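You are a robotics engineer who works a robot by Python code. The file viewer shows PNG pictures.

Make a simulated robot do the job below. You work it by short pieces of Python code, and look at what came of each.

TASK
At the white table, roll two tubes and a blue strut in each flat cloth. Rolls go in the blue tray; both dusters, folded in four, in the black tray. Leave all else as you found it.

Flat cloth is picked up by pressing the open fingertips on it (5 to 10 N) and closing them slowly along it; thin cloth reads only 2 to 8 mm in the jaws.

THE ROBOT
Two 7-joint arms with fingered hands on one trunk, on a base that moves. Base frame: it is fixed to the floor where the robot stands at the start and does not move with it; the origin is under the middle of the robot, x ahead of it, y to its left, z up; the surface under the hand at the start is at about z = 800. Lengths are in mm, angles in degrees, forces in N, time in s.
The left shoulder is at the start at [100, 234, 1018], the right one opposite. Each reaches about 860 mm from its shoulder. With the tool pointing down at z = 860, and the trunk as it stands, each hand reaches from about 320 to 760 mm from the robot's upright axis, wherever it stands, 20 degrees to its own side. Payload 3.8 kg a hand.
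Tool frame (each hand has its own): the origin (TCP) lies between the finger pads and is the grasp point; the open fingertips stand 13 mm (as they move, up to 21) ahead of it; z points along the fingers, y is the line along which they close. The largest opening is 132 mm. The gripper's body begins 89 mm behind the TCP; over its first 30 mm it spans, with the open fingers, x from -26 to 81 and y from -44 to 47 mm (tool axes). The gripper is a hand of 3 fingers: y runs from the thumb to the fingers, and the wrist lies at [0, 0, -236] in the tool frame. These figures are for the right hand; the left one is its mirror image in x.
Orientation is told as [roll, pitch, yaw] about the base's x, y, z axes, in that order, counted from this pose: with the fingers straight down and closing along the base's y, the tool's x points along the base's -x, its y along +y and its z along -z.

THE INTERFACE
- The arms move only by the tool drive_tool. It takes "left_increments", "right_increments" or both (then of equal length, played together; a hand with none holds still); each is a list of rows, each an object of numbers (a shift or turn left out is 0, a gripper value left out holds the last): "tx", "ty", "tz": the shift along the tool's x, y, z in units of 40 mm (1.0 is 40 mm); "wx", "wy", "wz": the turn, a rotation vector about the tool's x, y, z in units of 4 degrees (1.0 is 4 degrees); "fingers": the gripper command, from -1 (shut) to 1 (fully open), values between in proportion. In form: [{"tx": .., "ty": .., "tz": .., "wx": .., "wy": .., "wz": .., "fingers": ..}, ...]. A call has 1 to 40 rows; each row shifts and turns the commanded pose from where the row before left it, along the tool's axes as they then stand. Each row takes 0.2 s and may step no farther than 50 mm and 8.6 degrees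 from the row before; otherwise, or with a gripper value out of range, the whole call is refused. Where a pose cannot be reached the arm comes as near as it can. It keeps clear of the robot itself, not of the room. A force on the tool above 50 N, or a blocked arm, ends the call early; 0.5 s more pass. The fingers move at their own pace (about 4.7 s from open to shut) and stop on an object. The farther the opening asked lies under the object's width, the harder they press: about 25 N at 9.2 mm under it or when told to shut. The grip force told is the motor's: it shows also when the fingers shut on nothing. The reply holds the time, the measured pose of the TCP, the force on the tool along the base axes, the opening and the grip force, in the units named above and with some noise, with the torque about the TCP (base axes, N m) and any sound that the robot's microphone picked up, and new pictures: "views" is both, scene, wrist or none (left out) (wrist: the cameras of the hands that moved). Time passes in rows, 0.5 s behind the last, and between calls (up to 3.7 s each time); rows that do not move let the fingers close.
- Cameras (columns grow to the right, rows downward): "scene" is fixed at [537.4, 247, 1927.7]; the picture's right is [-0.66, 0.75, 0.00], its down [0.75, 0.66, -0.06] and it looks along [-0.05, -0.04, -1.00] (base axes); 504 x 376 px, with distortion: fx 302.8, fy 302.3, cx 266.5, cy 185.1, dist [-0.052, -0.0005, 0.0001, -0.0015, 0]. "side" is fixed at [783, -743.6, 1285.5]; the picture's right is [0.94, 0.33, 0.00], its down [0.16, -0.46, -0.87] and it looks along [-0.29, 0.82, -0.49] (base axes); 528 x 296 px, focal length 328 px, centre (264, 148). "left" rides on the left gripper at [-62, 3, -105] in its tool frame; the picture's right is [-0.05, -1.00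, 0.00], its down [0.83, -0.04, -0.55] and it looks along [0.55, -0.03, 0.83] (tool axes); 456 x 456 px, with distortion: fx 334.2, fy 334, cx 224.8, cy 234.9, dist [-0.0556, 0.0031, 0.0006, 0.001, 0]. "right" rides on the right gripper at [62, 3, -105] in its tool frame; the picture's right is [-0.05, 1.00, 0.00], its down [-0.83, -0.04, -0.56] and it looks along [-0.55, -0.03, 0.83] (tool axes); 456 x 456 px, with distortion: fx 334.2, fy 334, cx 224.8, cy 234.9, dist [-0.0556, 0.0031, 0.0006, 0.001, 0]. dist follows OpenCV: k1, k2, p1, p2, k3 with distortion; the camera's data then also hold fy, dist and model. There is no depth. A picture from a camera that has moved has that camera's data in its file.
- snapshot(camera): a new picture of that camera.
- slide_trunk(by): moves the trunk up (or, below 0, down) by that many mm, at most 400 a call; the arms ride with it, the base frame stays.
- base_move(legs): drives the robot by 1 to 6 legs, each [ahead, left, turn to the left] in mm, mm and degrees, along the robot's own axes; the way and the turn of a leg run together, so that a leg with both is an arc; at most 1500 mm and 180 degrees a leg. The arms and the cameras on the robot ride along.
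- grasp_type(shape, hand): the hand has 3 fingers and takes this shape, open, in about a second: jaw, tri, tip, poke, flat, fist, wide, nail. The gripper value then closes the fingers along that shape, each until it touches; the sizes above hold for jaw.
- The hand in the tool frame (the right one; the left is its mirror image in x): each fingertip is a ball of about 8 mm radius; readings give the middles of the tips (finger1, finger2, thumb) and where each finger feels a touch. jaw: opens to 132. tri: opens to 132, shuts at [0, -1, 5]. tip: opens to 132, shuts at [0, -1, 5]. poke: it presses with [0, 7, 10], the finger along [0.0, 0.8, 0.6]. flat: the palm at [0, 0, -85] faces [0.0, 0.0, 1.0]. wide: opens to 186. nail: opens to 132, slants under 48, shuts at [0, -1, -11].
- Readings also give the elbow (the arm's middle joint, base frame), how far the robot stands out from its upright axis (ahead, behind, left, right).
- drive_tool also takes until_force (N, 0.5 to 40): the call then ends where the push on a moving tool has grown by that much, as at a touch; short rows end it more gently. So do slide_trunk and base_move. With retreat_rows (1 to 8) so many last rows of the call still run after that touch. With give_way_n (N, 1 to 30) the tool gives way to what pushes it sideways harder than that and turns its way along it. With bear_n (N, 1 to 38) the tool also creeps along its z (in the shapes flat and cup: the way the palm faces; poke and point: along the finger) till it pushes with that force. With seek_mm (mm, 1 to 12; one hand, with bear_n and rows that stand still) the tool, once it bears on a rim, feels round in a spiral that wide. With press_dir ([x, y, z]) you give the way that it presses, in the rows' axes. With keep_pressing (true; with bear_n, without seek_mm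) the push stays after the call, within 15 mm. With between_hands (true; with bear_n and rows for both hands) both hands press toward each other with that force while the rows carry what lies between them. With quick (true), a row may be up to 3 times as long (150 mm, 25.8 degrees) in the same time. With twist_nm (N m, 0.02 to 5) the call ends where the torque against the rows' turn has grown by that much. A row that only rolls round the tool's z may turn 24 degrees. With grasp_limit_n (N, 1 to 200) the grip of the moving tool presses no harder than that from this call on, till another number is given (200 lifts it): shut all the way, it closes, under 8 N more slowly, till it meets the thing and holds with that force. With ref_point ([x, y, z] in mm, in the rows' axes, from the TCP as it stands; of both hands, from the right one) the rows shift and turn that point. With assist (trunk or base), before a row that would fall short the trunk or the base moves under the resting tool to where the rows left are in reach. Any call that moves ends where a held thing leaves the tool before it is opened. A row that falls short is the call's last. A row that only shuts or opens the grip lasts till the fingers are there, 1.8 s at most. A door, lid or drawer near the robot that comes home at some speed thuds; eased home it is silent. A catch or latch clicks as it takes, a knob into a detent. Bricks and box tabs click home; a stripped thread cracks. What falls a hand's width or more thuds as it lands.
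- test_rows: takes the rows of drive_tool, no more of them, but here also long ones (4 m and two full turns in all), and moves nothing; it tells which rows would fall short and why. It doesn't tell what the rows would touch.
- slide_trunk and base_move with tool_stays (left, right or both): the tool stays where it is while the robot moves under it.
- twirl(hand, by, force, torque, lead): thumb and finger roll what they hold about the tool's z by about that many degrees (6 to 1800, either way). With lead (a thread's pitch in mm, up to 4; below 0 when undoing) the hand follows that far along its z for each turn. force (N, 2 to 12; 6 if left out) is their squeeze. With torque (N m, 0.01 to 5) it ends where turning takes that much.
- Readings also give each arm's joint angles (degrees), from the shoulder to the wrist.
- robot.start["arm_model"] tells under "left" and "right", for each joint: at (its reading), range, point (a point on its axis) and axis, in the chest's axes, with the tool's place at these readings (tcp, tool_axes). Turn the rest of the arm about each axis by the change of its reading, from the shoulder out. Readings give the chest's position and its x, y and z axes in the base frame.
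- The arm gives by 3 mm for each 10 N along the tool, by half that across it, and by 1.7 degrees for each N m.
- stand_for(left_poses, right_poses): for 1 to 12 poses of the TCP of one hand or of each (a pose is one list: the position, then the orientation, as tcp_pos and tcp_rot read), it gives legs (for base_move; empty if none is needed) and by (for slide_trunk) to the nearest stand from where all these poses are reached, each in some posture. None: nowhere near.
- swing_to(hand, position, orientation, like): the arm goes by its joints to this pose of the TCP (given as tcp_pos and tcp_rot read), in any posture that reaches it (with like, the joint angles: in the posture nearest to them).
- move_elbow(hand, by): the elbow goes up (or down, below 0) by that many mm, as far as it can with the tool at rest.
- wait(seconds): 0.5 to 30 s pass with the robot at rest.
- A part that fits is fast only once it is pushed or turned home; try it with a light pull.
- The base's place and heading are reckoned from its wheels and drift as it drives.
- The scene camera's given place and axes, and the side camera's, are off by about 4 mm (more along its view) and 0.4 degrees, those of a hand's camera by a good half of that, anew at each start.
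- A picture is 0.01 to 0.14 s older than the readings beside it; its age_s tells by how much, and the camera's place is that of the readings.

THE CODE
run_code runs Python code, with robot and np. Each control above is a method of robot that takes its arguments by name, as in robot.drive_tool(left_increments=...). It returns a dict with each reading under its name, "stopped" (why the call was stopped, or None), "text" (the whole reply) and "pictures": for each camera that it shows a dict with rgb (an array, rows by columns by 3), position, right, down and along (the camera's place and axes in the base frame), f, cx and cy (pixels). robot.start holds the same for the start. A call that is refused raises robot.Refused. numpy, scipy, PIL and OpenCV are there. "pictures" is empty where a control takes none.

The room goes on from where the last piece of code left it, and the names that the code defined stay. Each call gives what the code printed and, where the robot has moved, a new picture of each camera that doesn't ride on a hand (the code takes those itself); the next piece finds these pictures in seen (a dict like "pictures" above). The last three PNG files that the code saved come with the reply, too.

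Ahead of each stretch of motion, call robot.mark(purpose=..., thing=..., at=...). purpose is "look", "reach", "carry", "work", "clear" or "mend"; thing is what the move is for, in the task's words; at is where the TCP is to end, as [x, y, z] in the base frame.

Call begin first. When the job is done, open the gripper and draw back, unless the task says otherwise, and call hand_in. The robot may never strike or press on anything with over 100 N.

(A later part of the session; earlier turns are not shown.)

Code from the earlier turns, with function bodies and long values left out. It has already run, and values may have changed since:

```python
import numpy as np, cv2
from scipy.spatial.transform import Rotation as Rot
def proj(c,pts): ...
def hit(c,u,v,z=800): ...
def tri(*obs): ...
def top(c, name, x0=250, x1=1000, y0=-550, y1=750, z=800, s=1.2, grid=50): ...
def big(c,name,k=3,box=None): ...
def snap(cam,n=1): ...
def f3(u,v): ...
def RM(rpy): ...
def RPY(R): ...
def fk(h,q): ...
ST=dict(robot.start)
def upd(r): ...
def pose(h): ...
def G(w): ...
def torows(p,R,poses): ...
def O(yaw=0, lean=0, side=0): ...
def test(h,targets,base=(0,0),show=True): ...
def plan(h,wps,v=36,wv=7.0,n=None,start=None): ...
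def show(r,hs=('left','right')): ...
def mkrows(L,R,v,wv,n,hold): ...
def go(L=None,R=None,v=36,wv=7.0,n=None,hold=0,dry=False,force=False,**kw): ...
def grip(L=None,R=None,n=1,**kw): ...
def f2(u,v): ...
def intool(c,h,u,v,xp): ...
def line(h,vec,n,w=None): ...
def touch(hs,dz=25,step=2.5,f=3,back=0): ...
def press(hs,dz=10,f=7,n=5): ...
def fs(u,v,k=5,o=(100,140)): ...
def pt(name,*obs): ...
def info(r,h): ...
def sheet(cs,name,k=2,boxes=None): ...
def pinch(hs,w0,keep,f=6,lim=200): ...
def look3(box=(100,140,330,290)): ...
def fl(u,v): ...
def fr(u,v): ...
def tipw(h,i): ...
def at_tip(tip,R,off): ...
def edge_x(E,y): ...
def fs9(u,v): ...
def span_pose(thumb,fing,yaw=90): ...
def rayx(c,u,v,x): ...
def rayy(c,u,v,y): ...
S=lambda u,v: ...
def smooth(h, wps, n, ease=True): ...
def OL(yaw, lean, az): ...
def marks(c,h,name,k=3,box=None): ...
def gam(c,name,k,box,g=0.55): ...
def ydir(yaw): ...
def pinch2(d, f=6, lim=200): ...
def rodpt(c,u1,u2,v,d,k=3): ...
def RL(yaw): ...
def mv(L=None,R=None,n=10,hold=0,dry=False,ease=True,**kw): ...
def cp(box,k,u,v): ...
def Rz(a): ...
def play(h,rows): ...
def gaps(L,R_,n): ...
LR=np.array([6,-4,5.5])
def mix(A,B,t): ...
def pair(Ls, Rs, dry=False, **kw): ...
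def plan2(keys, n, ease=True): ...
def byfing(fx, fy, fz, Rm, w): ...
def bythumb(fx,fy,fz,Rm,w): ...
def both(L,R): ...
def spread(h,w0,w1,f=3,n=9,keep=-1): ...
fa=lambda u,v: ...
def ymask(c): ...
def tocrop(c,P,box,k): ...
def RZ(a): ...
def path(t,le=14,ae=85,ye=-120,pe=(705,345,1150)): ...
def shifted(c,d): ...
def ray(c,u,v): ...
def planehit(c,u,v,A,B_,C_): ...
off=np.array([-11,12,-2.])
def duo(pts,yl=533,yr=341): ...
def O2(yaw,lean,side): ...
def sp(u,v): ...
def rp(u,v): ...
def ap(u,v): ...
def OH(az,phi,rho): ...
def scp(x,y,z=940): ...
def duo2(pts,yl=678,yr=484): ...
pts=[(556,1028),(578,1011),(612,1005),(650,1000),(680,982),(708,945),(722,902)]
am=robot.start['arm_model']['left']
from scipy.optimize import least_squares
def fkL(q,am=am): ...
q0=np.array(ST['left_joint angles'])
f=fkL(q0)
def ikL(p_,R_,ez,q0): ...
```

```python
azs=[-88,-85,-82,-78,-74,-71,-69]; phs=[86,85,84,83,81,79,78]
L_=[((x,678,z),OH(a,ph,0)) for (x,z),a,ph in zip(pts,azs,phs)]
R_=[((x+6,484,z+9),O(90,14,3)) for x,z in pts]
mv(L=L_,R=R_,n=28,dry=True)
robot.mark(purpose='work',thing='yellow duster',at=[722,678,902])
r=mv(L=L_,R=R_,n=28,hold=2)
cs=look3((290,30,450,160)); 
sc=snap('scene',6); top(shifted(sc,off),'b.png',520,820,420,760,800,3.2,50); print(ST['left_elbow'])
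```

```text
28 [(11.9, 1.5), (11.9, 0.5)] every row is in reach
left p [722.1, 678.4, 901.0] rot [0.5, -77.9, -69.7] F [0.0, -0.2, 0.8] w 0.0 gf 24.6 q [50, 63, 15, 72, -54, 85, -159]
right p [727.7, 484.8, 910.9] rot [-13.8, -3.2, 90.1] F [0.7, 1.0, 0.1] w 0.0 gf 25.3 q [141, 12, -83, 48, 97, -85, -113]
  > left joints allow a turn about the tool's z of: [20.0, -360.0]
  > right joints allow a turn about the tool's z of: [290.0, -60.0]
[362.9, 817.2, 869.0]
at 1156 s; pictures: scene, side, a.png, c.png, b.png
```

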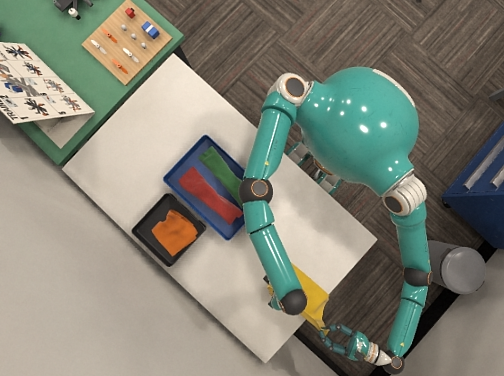

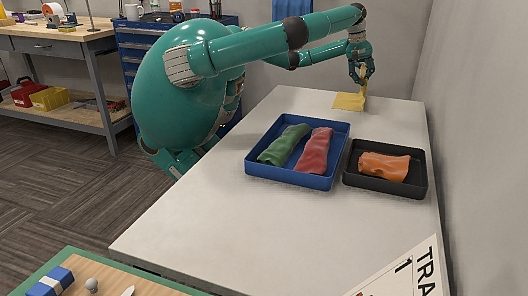

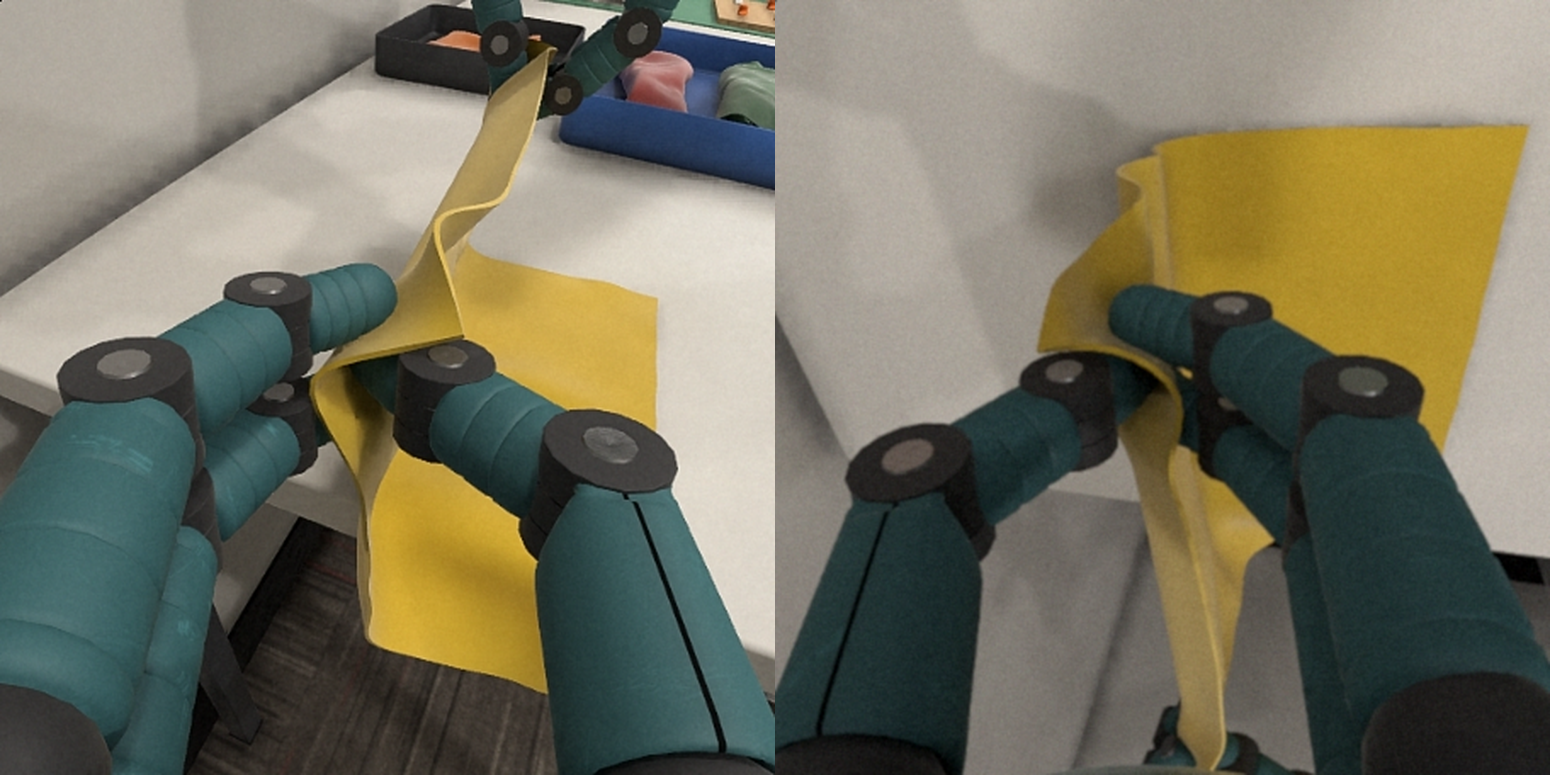

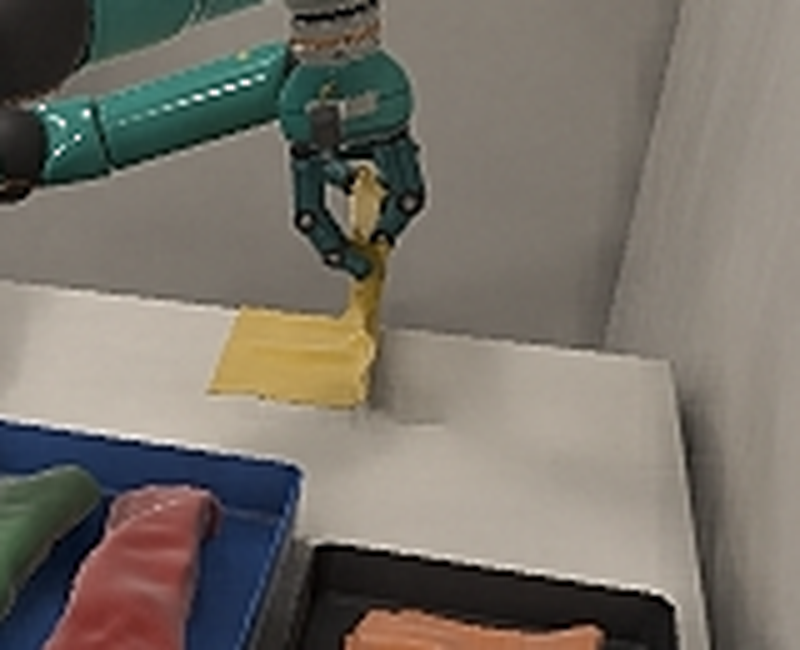

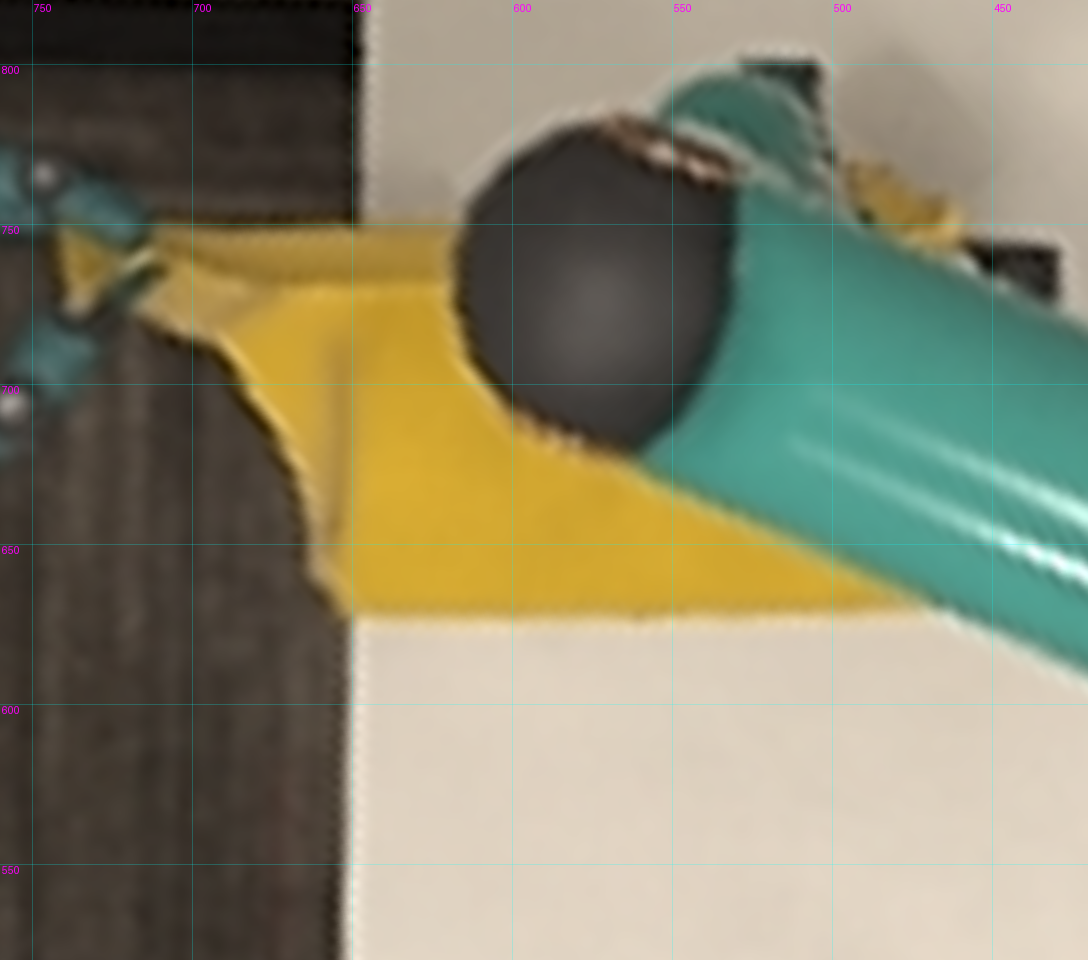

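```python
print('BR',hit(cs[1],*fr(1528,125),805),hit(cs[1],*fr(1446,445),805),hit(cs[1],*fr(1250,130),806))
print('BR left cam',hit(cs[0],*fl(658,297),800),hit(cs[0],*fl(657,425),800))
scL=shifted(sc,off)
pt('edge a',(cs[0],*fl(372,645)),(scL,*proj(scL,np.array([712,690,800.]))))
for xy in [(690,680),(670,669),(660,666)]: pt('edge b',(cs[0],*fl(545,690)),(scL,*proj(scL,np.array([*xy,800.]))))
print('table edge',hit(cs[0],*fl(300,478),798),hit(cs[0],*fl(770,640),798),hit(cs[0],*fl(10,365),798))
```

```text
BR [636.42118288 455.72701892 805.        ] [632.55979441 583.35982323 805.        ] [720.05554305 457.22579373 806.        ]
BR left cam [634.38553837 450.62196788 800.        ] [631.12370125 557.79386051 800.        ]
edge a [714.  693.5 790.6] [0.5 0.5]
edge b [674.5 685.  804.1] [16.2 16.2]
edge b [663.9 679.1 782.1] [9.1 9.1]
edge b [658.5 677.3 773.8] [5. 5.]
table edge [765.05699863 645.98163047 798.        ] [587.73064284 644.48968405 798.        ] [921.11575595 642.8906583  798.        ]
at 1156 s; pictures: none, as the robot has not moved
```

```python
L_=[((745,678,893),OH(-68,78,0)),((724,678,888),OH(-68,77,-3)),((692,678,872),OH(-67,75,-7)),((668,678,847),OH(-66,73,-11)),((656,678,821),OH(-66,72,-14))]
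R_=[((752,484,905),O(90,16,3)),((730,484,900),O(90,22,3)),((697,483,884),O(90,29,3)),((672,482,858),O(90,36,3)),((659,482,832),O(90,40,3))]
mv(L=L_,R=R_,n=20,dry=True)
robot.mark(purpose='work',thing='yellow duster',at=[656,678,821])
r=mv(L=[L_[0]],R=[R_[0]],n=4)
r=mv(L=L_[1:],R=R_[1:],n=16,hold=2)
cs=look3((290,50,450,160)); 
sc=snap('scene',6); top(shifted(sc,off),'b.png',520,820,420,760,800,3.2,50); print(ST['left_elbow'])
```

```text
20 [(10.2, 1.2), (10.6, 2.3)] every row is in reach
left p [745.9, 678.1, 893.2] rot [0.0, -78.0, -67.7] F [-0.1, -1.0, 1.1] w 0.0 gf 24.9 q [54, 62, 12, 67, -56, 84, -160]
right p [752.1, 483.8, 904.8] rot [-16.0, -2.7, 90.0] F [0.6, 1.1, -0.3] w 0.0 gf 25.0 q [140, 10, -84, 42, 95, -84, -117]
  > left joints allow a turn about the tool's z of: [10.0, -360.0]
  > right joints allow a turn about the tool's z of: [290.0, -50.0]
left p [655.4, 677.6, 820.9] rot [36.1, -67.2, -104.3] F [0.0, -1.4, 1.4] w 0.0 gf 25.2 q [30, 58, 24, 89, -59, 80, -173]
right p [658.6, 482.5, 832.4] rot [-40.0, -3.4, 90.3] F [1.0, 1.7, 0.2] w 0.0 gf 25.1 q [144, 16, -100, 93, 70, -75, -64]
  > left joints allow a turn about the tool's z of: [0.0, -360.0]
  > right joints allow a turn about the tool's z of: [310.0, -110.0]
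[278.9, 823.1, 826.9]
at 1162 s; pictures: scene, side, a.png, c.png, b.png
```

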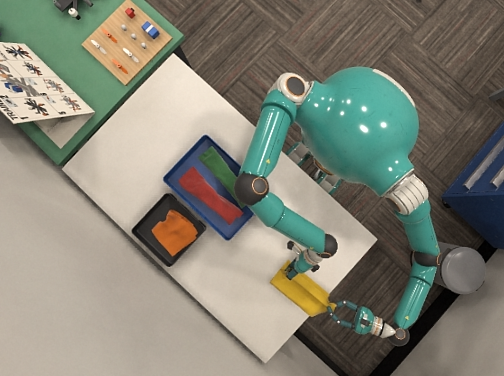

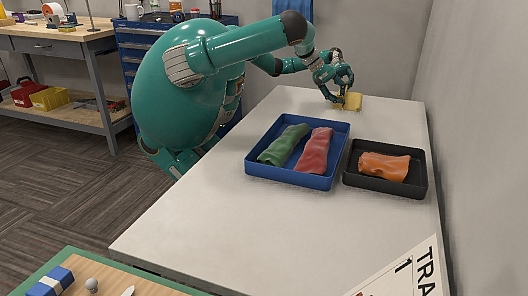

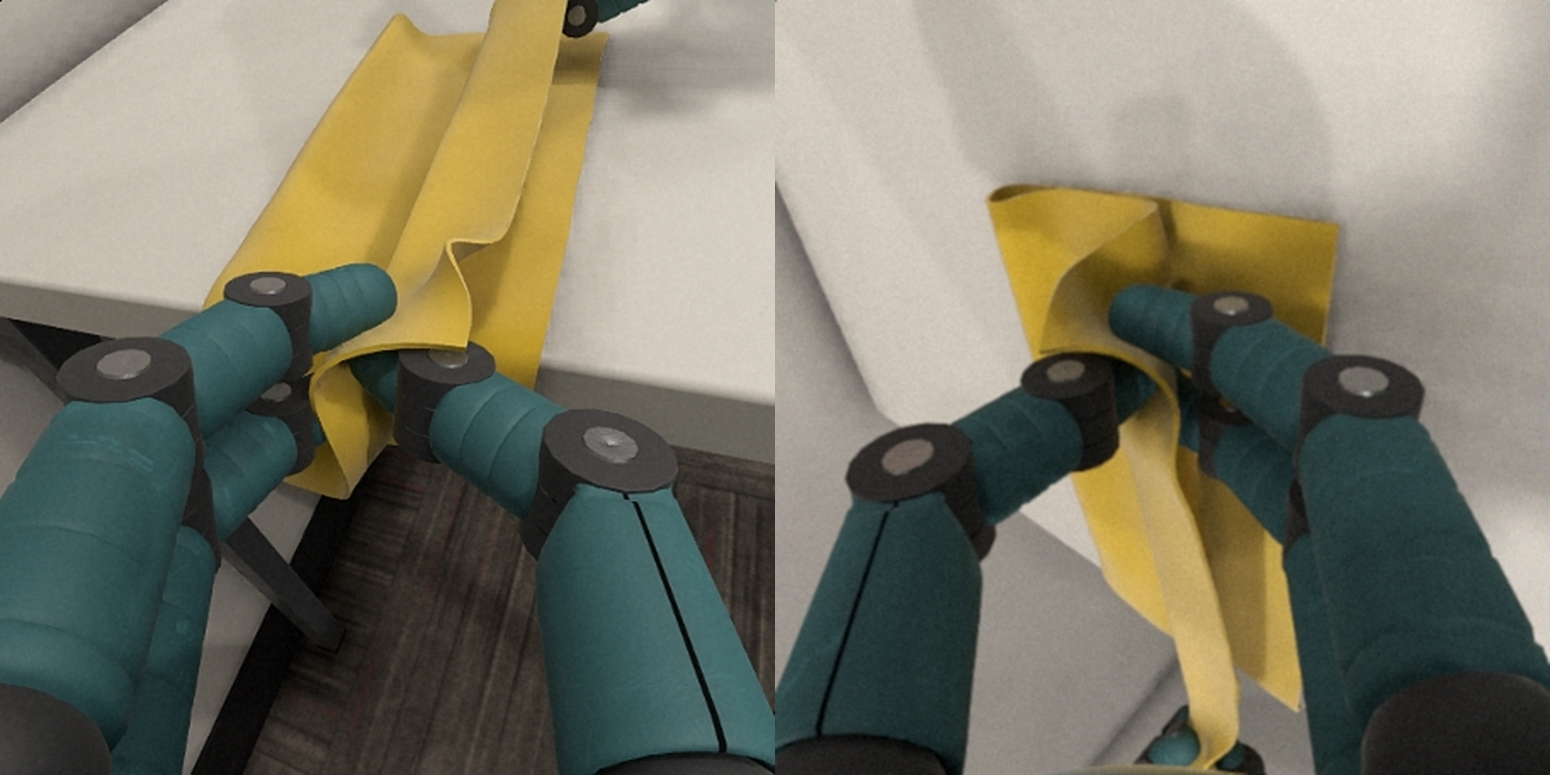

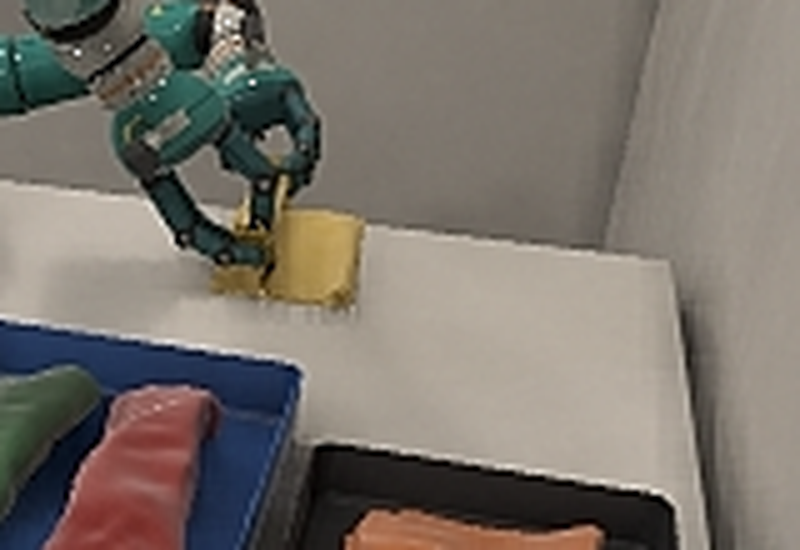

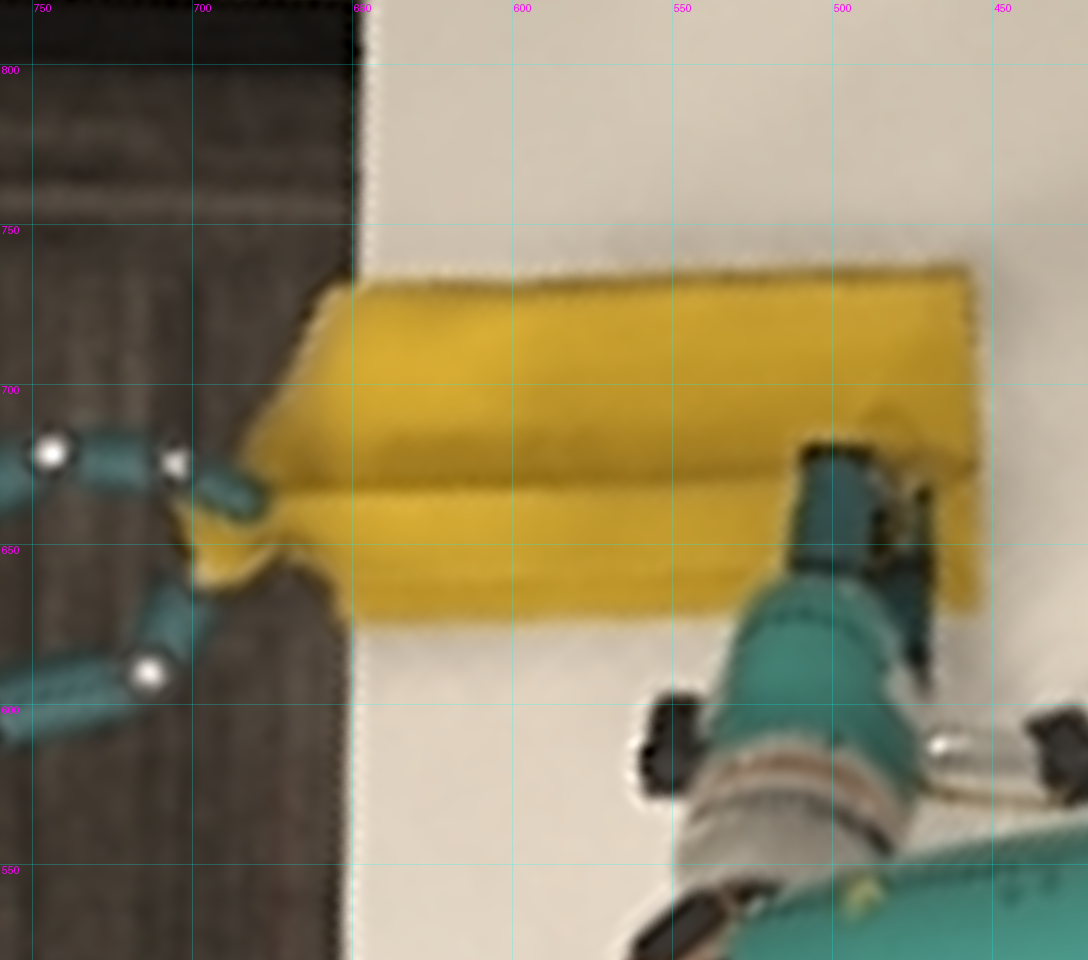

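```python
pl,Rl=pose('left'); pr,Rr=pose('right')
fR=(tipw('right',0)+tipw('right',1))/2; fL=(tipw('left',0)+tipw('left',1))/2; print(fR,fL)
Rl2=OH(-66,72,2); Rr2=O(90,43,3)
Ls=[];Rs=[]
for (dx,dz,w,k),(lx,ly,lz,kl) in zip([(-1,-1,None,.3),(-3,-2,None,.7),(-4,-3,4,1),(-4,-3,10,1),(-4,-3,16,1),(-5,-3,18,1),(-10,-3,18,1),(-18,-2,18,1),(-27,-1,18,1),(-37,2,18,1),(-46,8,18,1),(-52,16,18,1),(-55,22,18,1)],
      [(-1,-1,0,.05),(-3,-2,0,.1),(-5,-2,0,.15),(-6,-2,0,.2),(-8,-2,0,.25),(-11,-2,0,.3),(-17,-1,0,.4),(-24,0,1,.5),(-30,3,3,.6),(-34,10,6,.7),(-36,20,10,.8),(-36,30,13,.9),(-36,36,15,1)]):
    A=mix(Rl,Rl2,kl); B_=mix(Rr,Rr2,k)
    yl=3 if w is None else w/2+8
    Ls.append((fL+np.array([lx,ly,lz])-A@np.array([0,yl,5.]),A,w))
    Rs.append((fR+np.array([dx,0,dz])-B_@np.array([0,yl,5.]),B_,w))
pair(Ls,Rs,dry=True)
robot.mark(purpose='clear',thing='yellow duster',at=list(Ls[-1][0].round(0)))
r=pair(Ls,Rs)
cs=look3((290,50,450,160)); 
sc=snap('scene',6); top(shifted(sc,off),'b.png',520,820,420,760,800,3.2,50)
```

```text
[660.66309295 482.84505769 827.61700066] [660.96787917 673.81820689 820.37154708]
[(np.float64(11.0), np.float64(1.6)), (np.float64(10.8), np.float64(1.2))] every row is in reach
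left p [607.3, 707.8, 837.3] rot [-6.4, -72.1, -59.5] F [-0.1, 0.0, 0.6] w 17.8 gf 0.1 q [20, 60, 32, 92, -53, 82, -159]
right p [615.2, 482.4, 865.0] rot [-43.2, -2.9, 89.7] F [0.9, 0.2, 0.3] w 18.1 gf 0.1 q [149, 15, -96, 100, 71, -82, -57]
  > left joints allow a turn about the tool's z of: [20.0, -360.0]
  > right joints allow a turn about the tool's z of: [250.0, -120.0]
at 1165 s; pictures: scene, side, a.png, c.png, b.png
```

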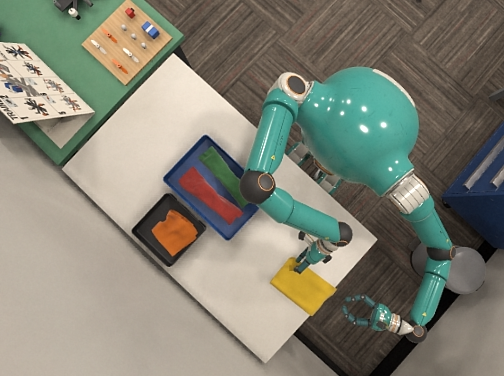

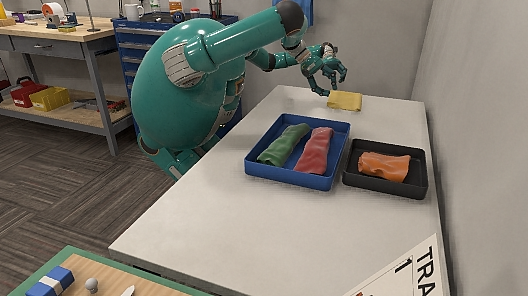

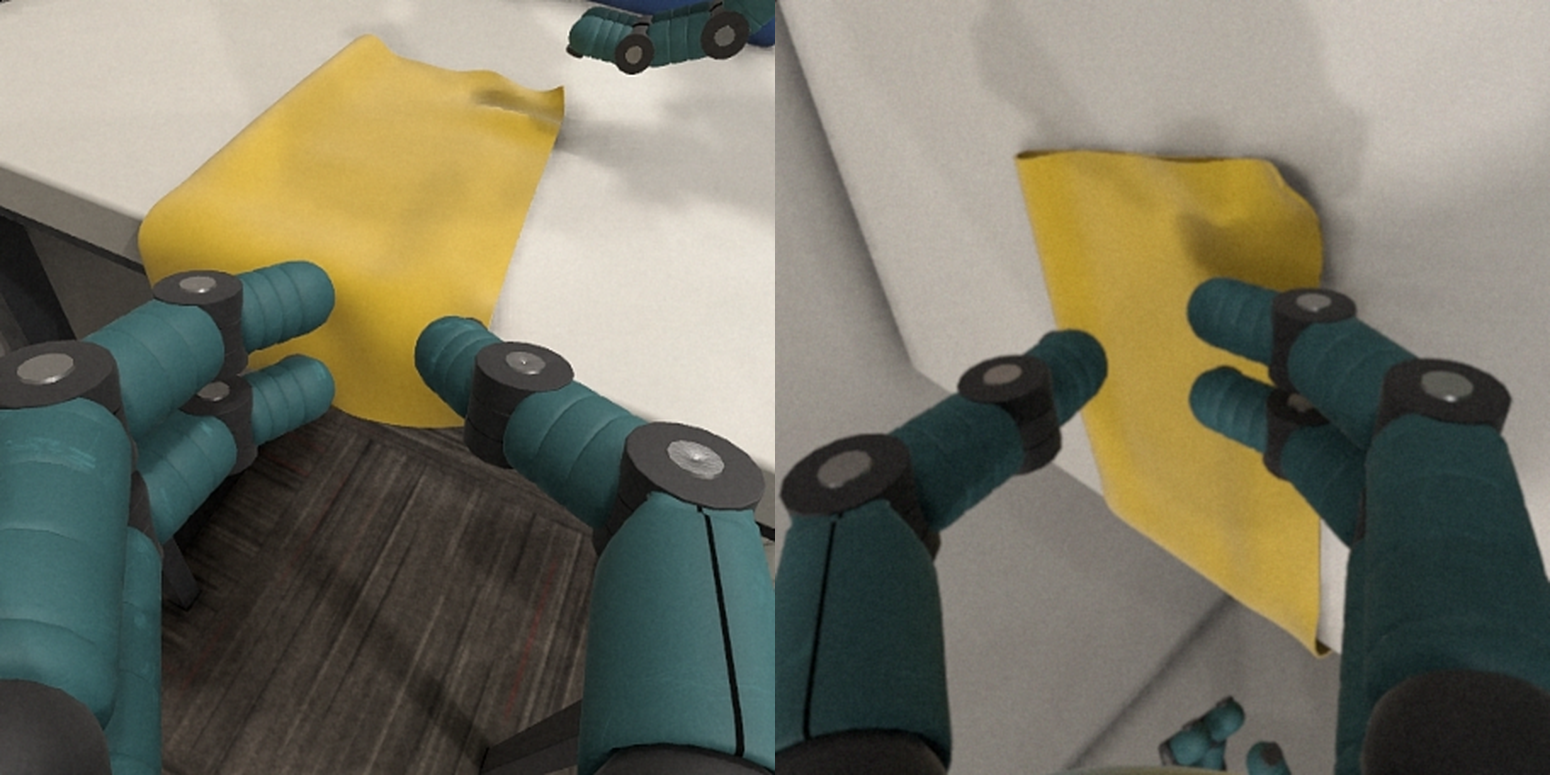

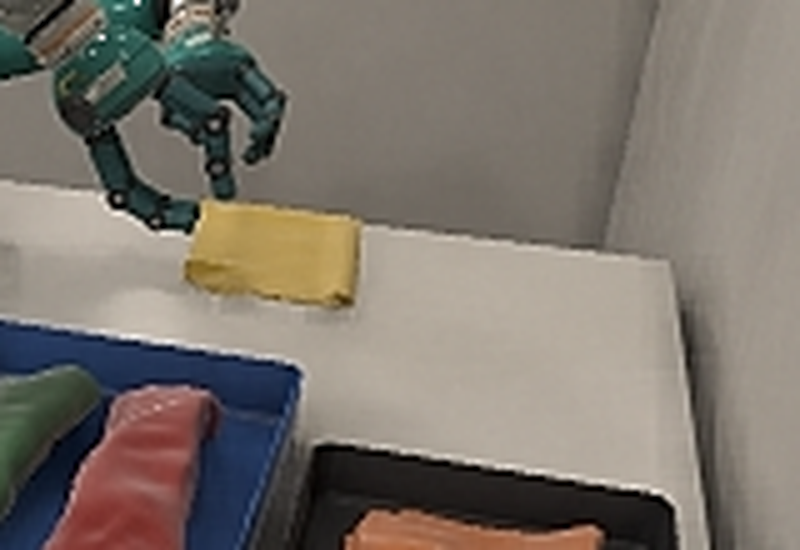

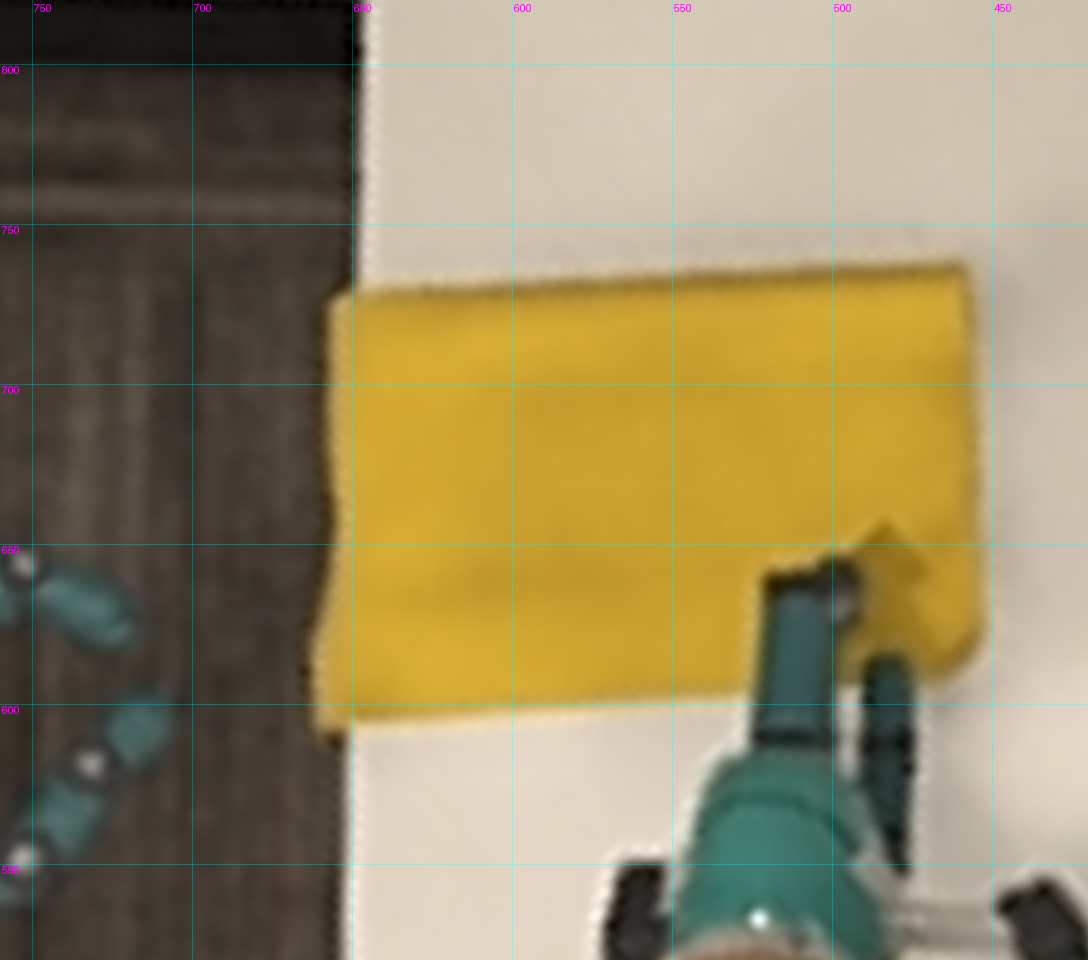

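```python
b8=(250,60,350,190); gam(cs[1],'a.png',8,b8,0.7); b9=(250,10,360,100); gam(cs[0],'c.png',8,b9,0.8)
s=snap('side',10); gam(s,'b.png',20,(322,84,368,116),0.7)
```

```text
at 1165 s; pictures: a.png, c.png, b.png
```

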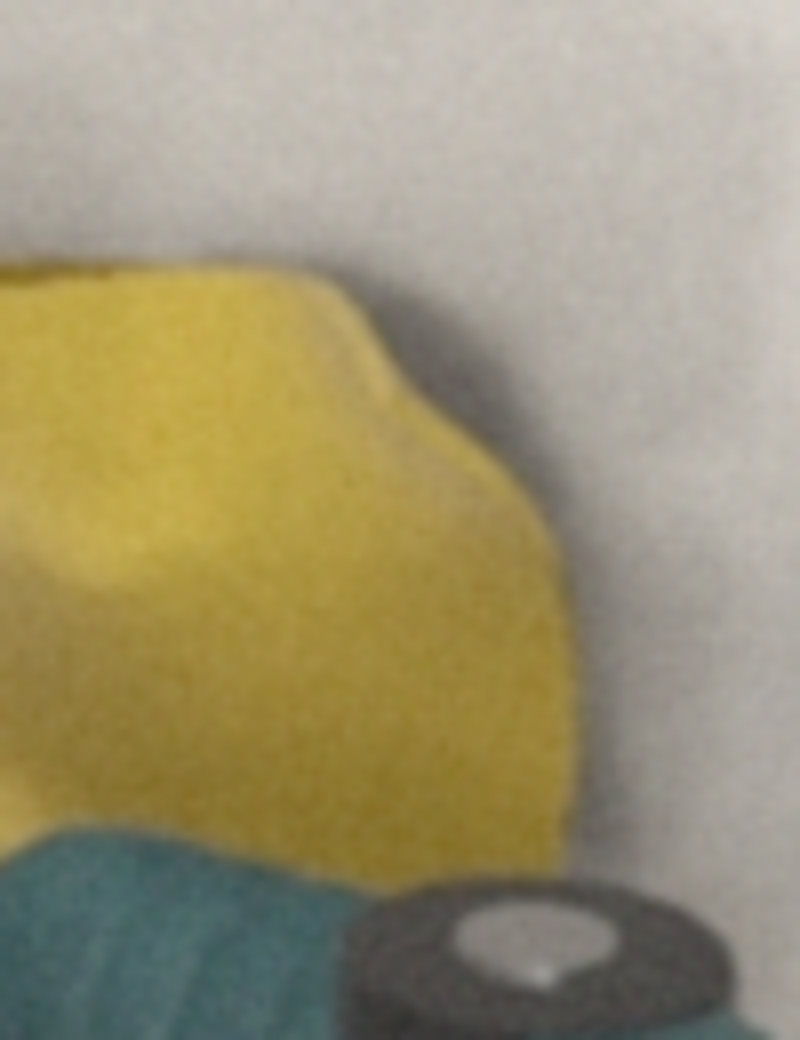

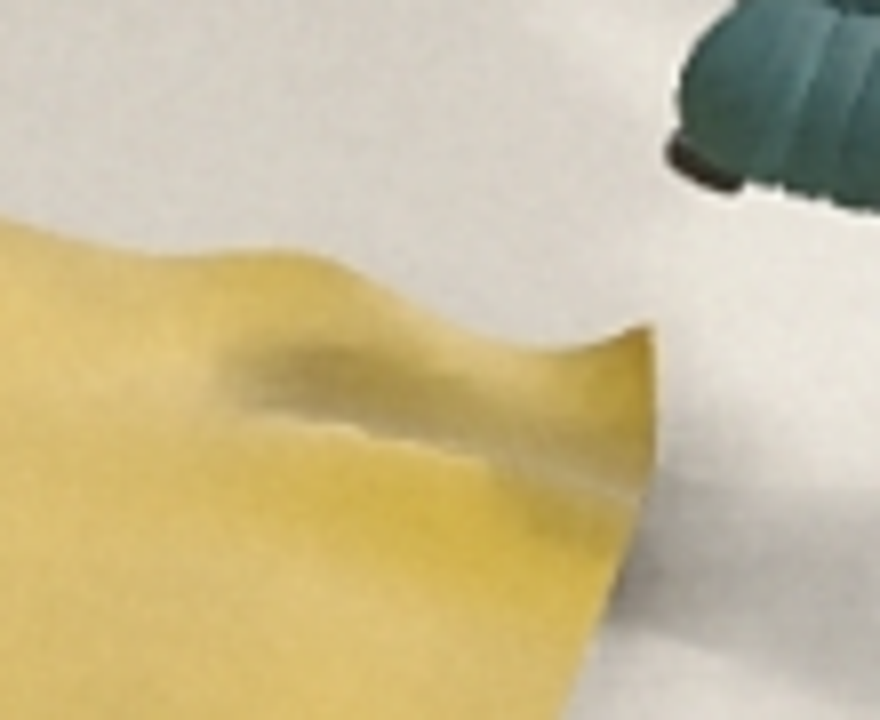

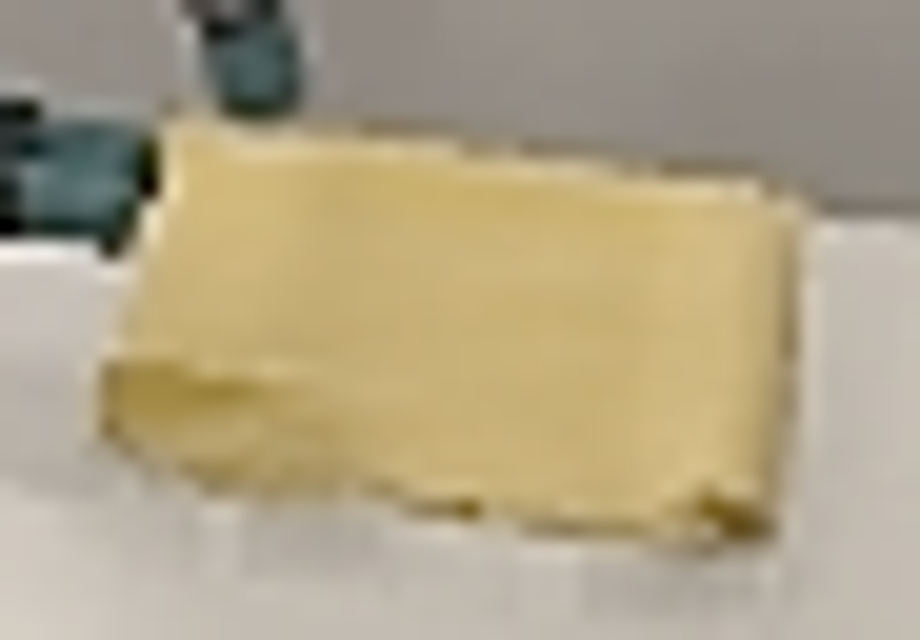

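```python
lR=shifted(cs[0],LR)
for uv in [(392,385),(420,410),(480,450)]: pt('tip',(lR,*cp(b9,8,650,325)),(cs[1],*cp(b8,8,*uv)))
for uv in [(575,760),(560,560),(565,850)]: pt('arch',(lR,*cp(b9,8,640,500)),(cs[1],*cp(b8,8,*uv)))
print(hit(cs[1],*cp(b8,8,300,268),807),hit(cs[1],*cp(b8,8,560,560),807),hit(cs[1],*cp(b8,8,578,750),812),hit(cs[1],*fr(1015,157),809))
for f_ in [(500,300),(520,215),(545,140)]: print('top edge',hit(cs[0],*fl(*f_),800).round(0))
print('fold',hit(cs[0],*fl(145,215),802).round(0),hit(cs[0],*fl(365,38),808).round(0),'table edge',hit(cs[0],*fl(10,168),798).round(0),hit(cs[0],*fl(770,470),798).round(0))
print('underside',rayy(cs[0],*fl(10,212),648).round(0))
```

```text
tip [620.8 455.3 814.8] [3.8 3.8]
tip [620.  456.5 814.8] [4.5 4.5]
tip [618.3 458.2 814.7] [6.2 6.2]
arch [613.6 477.4 805.7] [3.7 3.7]
arch [615.8 467.5 802.2] [2.3 2.3]
arch [613.  482.1 807.6] [3.8 3.8]
[627.3084056  451.97507544 807.        ] [610.51610014 465.45578909 807.        ] [605.96693034 473.48987124 812.        ] [738.20608153 459.94803698 809.        ]
top edge [597. 627. 800.]
top edge [606. 572. 800.]
top edge [614. 501. 800.]
fold [728. 653. 802.] [734. 458. 808.] table edge [802. 650. 798.] [503. 654. 798.]
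underside [820. 648. 770.]
at 1165 s; pictures: none, as the robot has not moved
```

```python
Rs_=OH(-74,86,270); Rw_=OL(-45,42,45)
Lw=[((603,730,835),OH(-68,76,60),24),((600,740,820),OH(-70,80,130),34),((598,736,800),OH(-72,84,200),46),bythumb(600,712,745,Rs_,56)]
Rw=[((605,465,885),OL(55,40,12),22),((597,450,885),OL(20,40,24),24),((595,440,868),OL(-20,41,37),26),bythumb(597,436,820,Rw_,26)]
print(Lw[-1][0],Rw[-1][0]); mv(L=Lw,R=Rw,n=36,dry=True,ease=False)
```

```text
[599.61155346 713.35467407 782.18889575] [606.66803324 445.66803324 837.69345264]
36 [(3.8, 7.4), (6.2, 4.1)] every row is in reach
at 1165 s; pictures: scene, side
```

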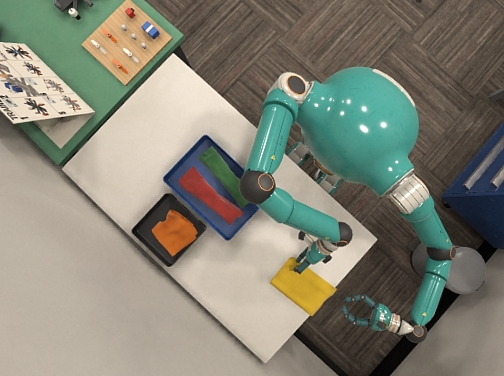

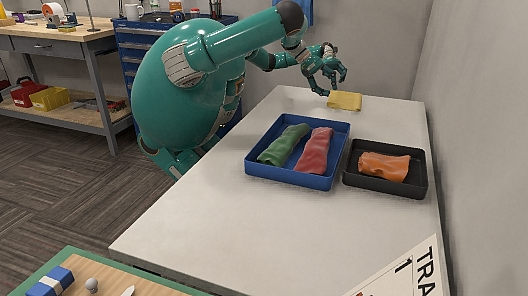

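```python
robot.mark(purpose='mend',thing='yellow duster',at=[600,713,782])
r=mv(L=Lw,R=Rw,n=36,ease=False,hold=2); print(ST['left_elbow'])
cs=look3((290,50,450,160)); 
sc=snap('scene',6); top(shifted(sc,off),'b.png',520,820,420,760,800,3.2,50)
```

```text
left p [600.4, 713.2, 783.2] rot [86.1, -0.1, -163.7] F [-0.4, 0.2, 1.0] w 54.8 gf 0.1 q [29, 87, -28, 73, 5, 82, 58]
right p [606.8, 445.9, 837.8] rot [42.1, -0.2, -44.9] F [0.9, 0.6, 0.8] w 24.8 gf 0.0 q [114, 37, -72, 121, 49, -76, 68]
  > left joints allow a turn about the tool's z of: [270.0, -120.0]
  > right joints allow a turn about the tool's z of: [180.0, -300.0]
[289.0, 869.0, 955.2]
at 1172 s; pictures: scene, side, a.png, c.png, b.png
```

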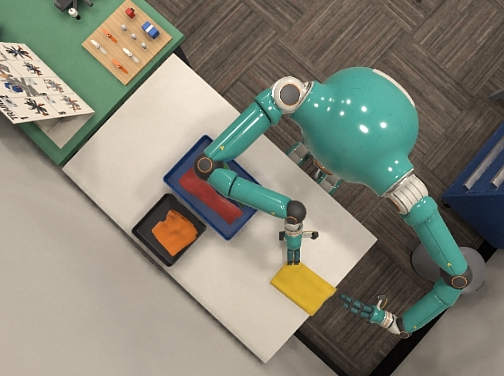

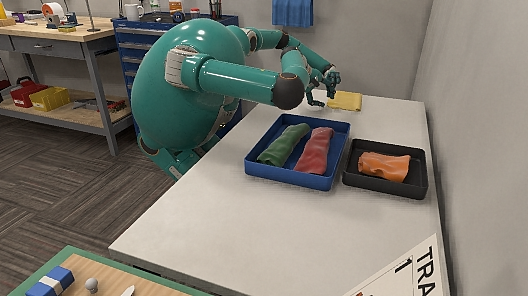

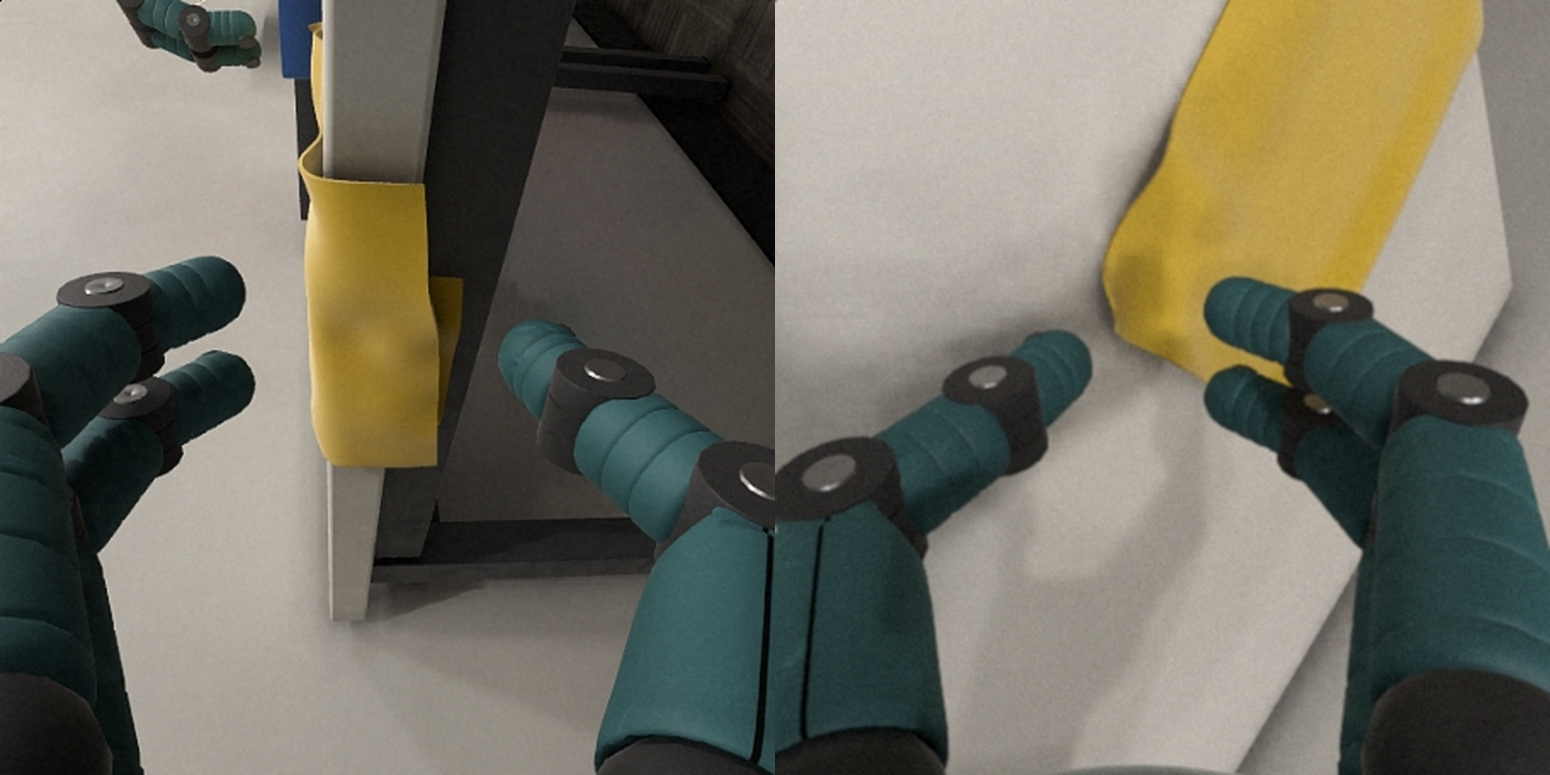

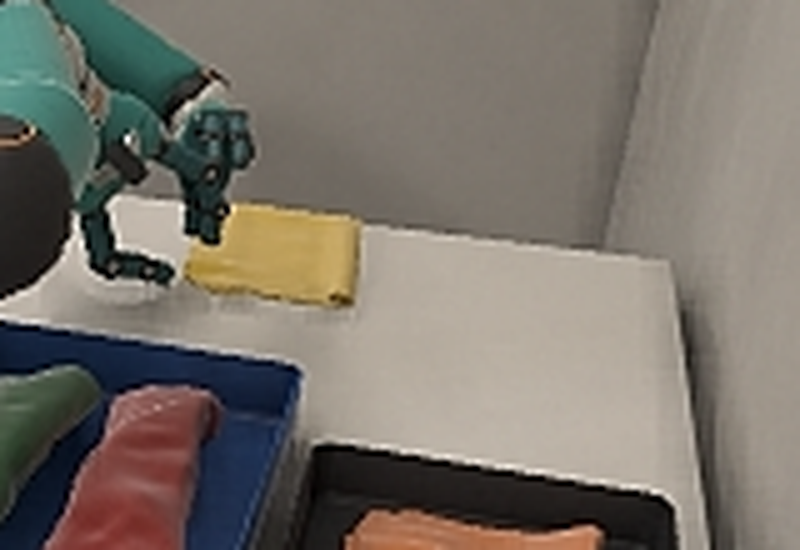

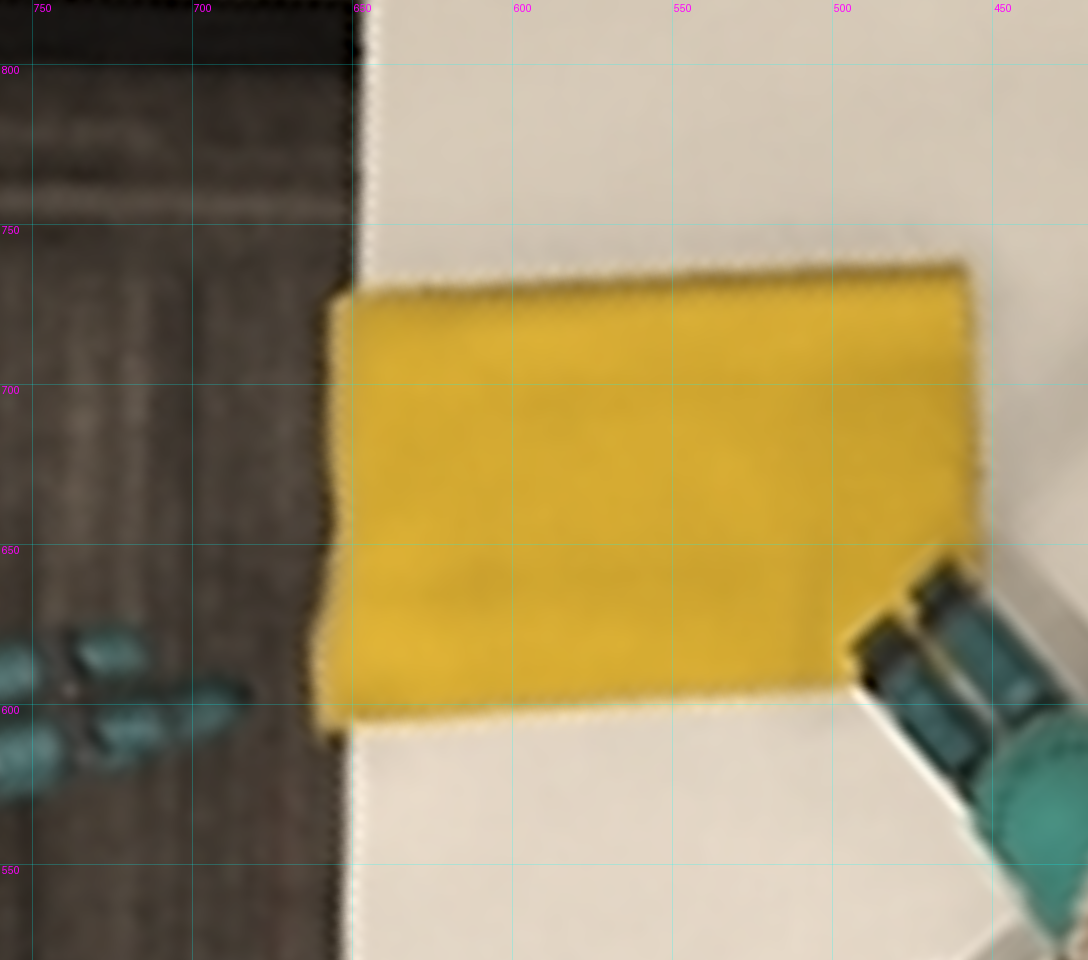

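```python
c=cs[0]; scL=shifted(sc,off)
def scq(x,y): return (scL,*proj(scL,np.array([x,y,800.])))
for xy in [(590,660),(591,657),(591,654)]: pt('P',(c,*fl(424,184)),scq(*xy))
pt('foldend',(c,*fl(437,466)),scq(727,657))
for y in (655,662,670): print(y,'Qlow',rayy(c,*fl(463,279),y).round(0),'P',rayy(c,*fl(424,184),y).round(0),'bend',rayy(c,*fl(320,180),y).round(0),'mid',rayy(c,*fl(440,340),y).round(0))
print('side top',[rayy(c,*fl(u,v),652).round(0) for u,v in [(324,10),(323,170),(328,470)]],'side bottom',[rayy(c,*fl(u,v),652).round(0) for u,v in [(445,10),(425,175),(384,470)]])
print('beam bottom',[[rayy(c,*fl(u,v),y).round(0) for u,v in [(570,10),(503,270),(440,480)]] for y in (645,630,615)])
print(c['position'])
gam(c,'a.png',5,(150,60,330,300),0.5); gam(cs[1],'c.png',6,(140,110,300,260),0.7)
```

```text
P [587.5 667.6 772.1] [4.5 4.5]
P [588.8 664.8 771.6] [4.3 4.3]
P [589.4 662.2 771.1] [3.6 3.6]
foldend [729.  665.1 750.5] [10.7 10.7]
655 Qlow [621. 655. 753.] P [589. 655. 769.] bend [589. 655. 797.] mid [647. 655. 756.]
662 Qlow [615. 662. 755.] P [586. 662. 771.] bend [586. 662. 797.] mid [641. 662. 758.]
670 Qlow [609. 670. 757.] P [581. 670. 772.] bend [581. 670. 797.] mid [633. 670. 760.]
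side top [array([550., 652., 796.]), array([588., 652., 796.]), array([734., 652., 795.])] side bottom [array([549., 652., 770.]), array([588., 652., 769.]), array([734., 652., 769.])]
beam bottom [[array([548., 645., 739.]), array([624., 645., 738.]), array([754., 645., 739.])], [array([552., 630., 734.]), array([635., 630., 732.]), array([779., 630., 734.])], [array([556., 615., 728.]), array([647., 615., 727.]), array([803., 615., 728.])]]
[511.9 795.6 793. ]
at 1172 s; pictures: a.png, c.png
```

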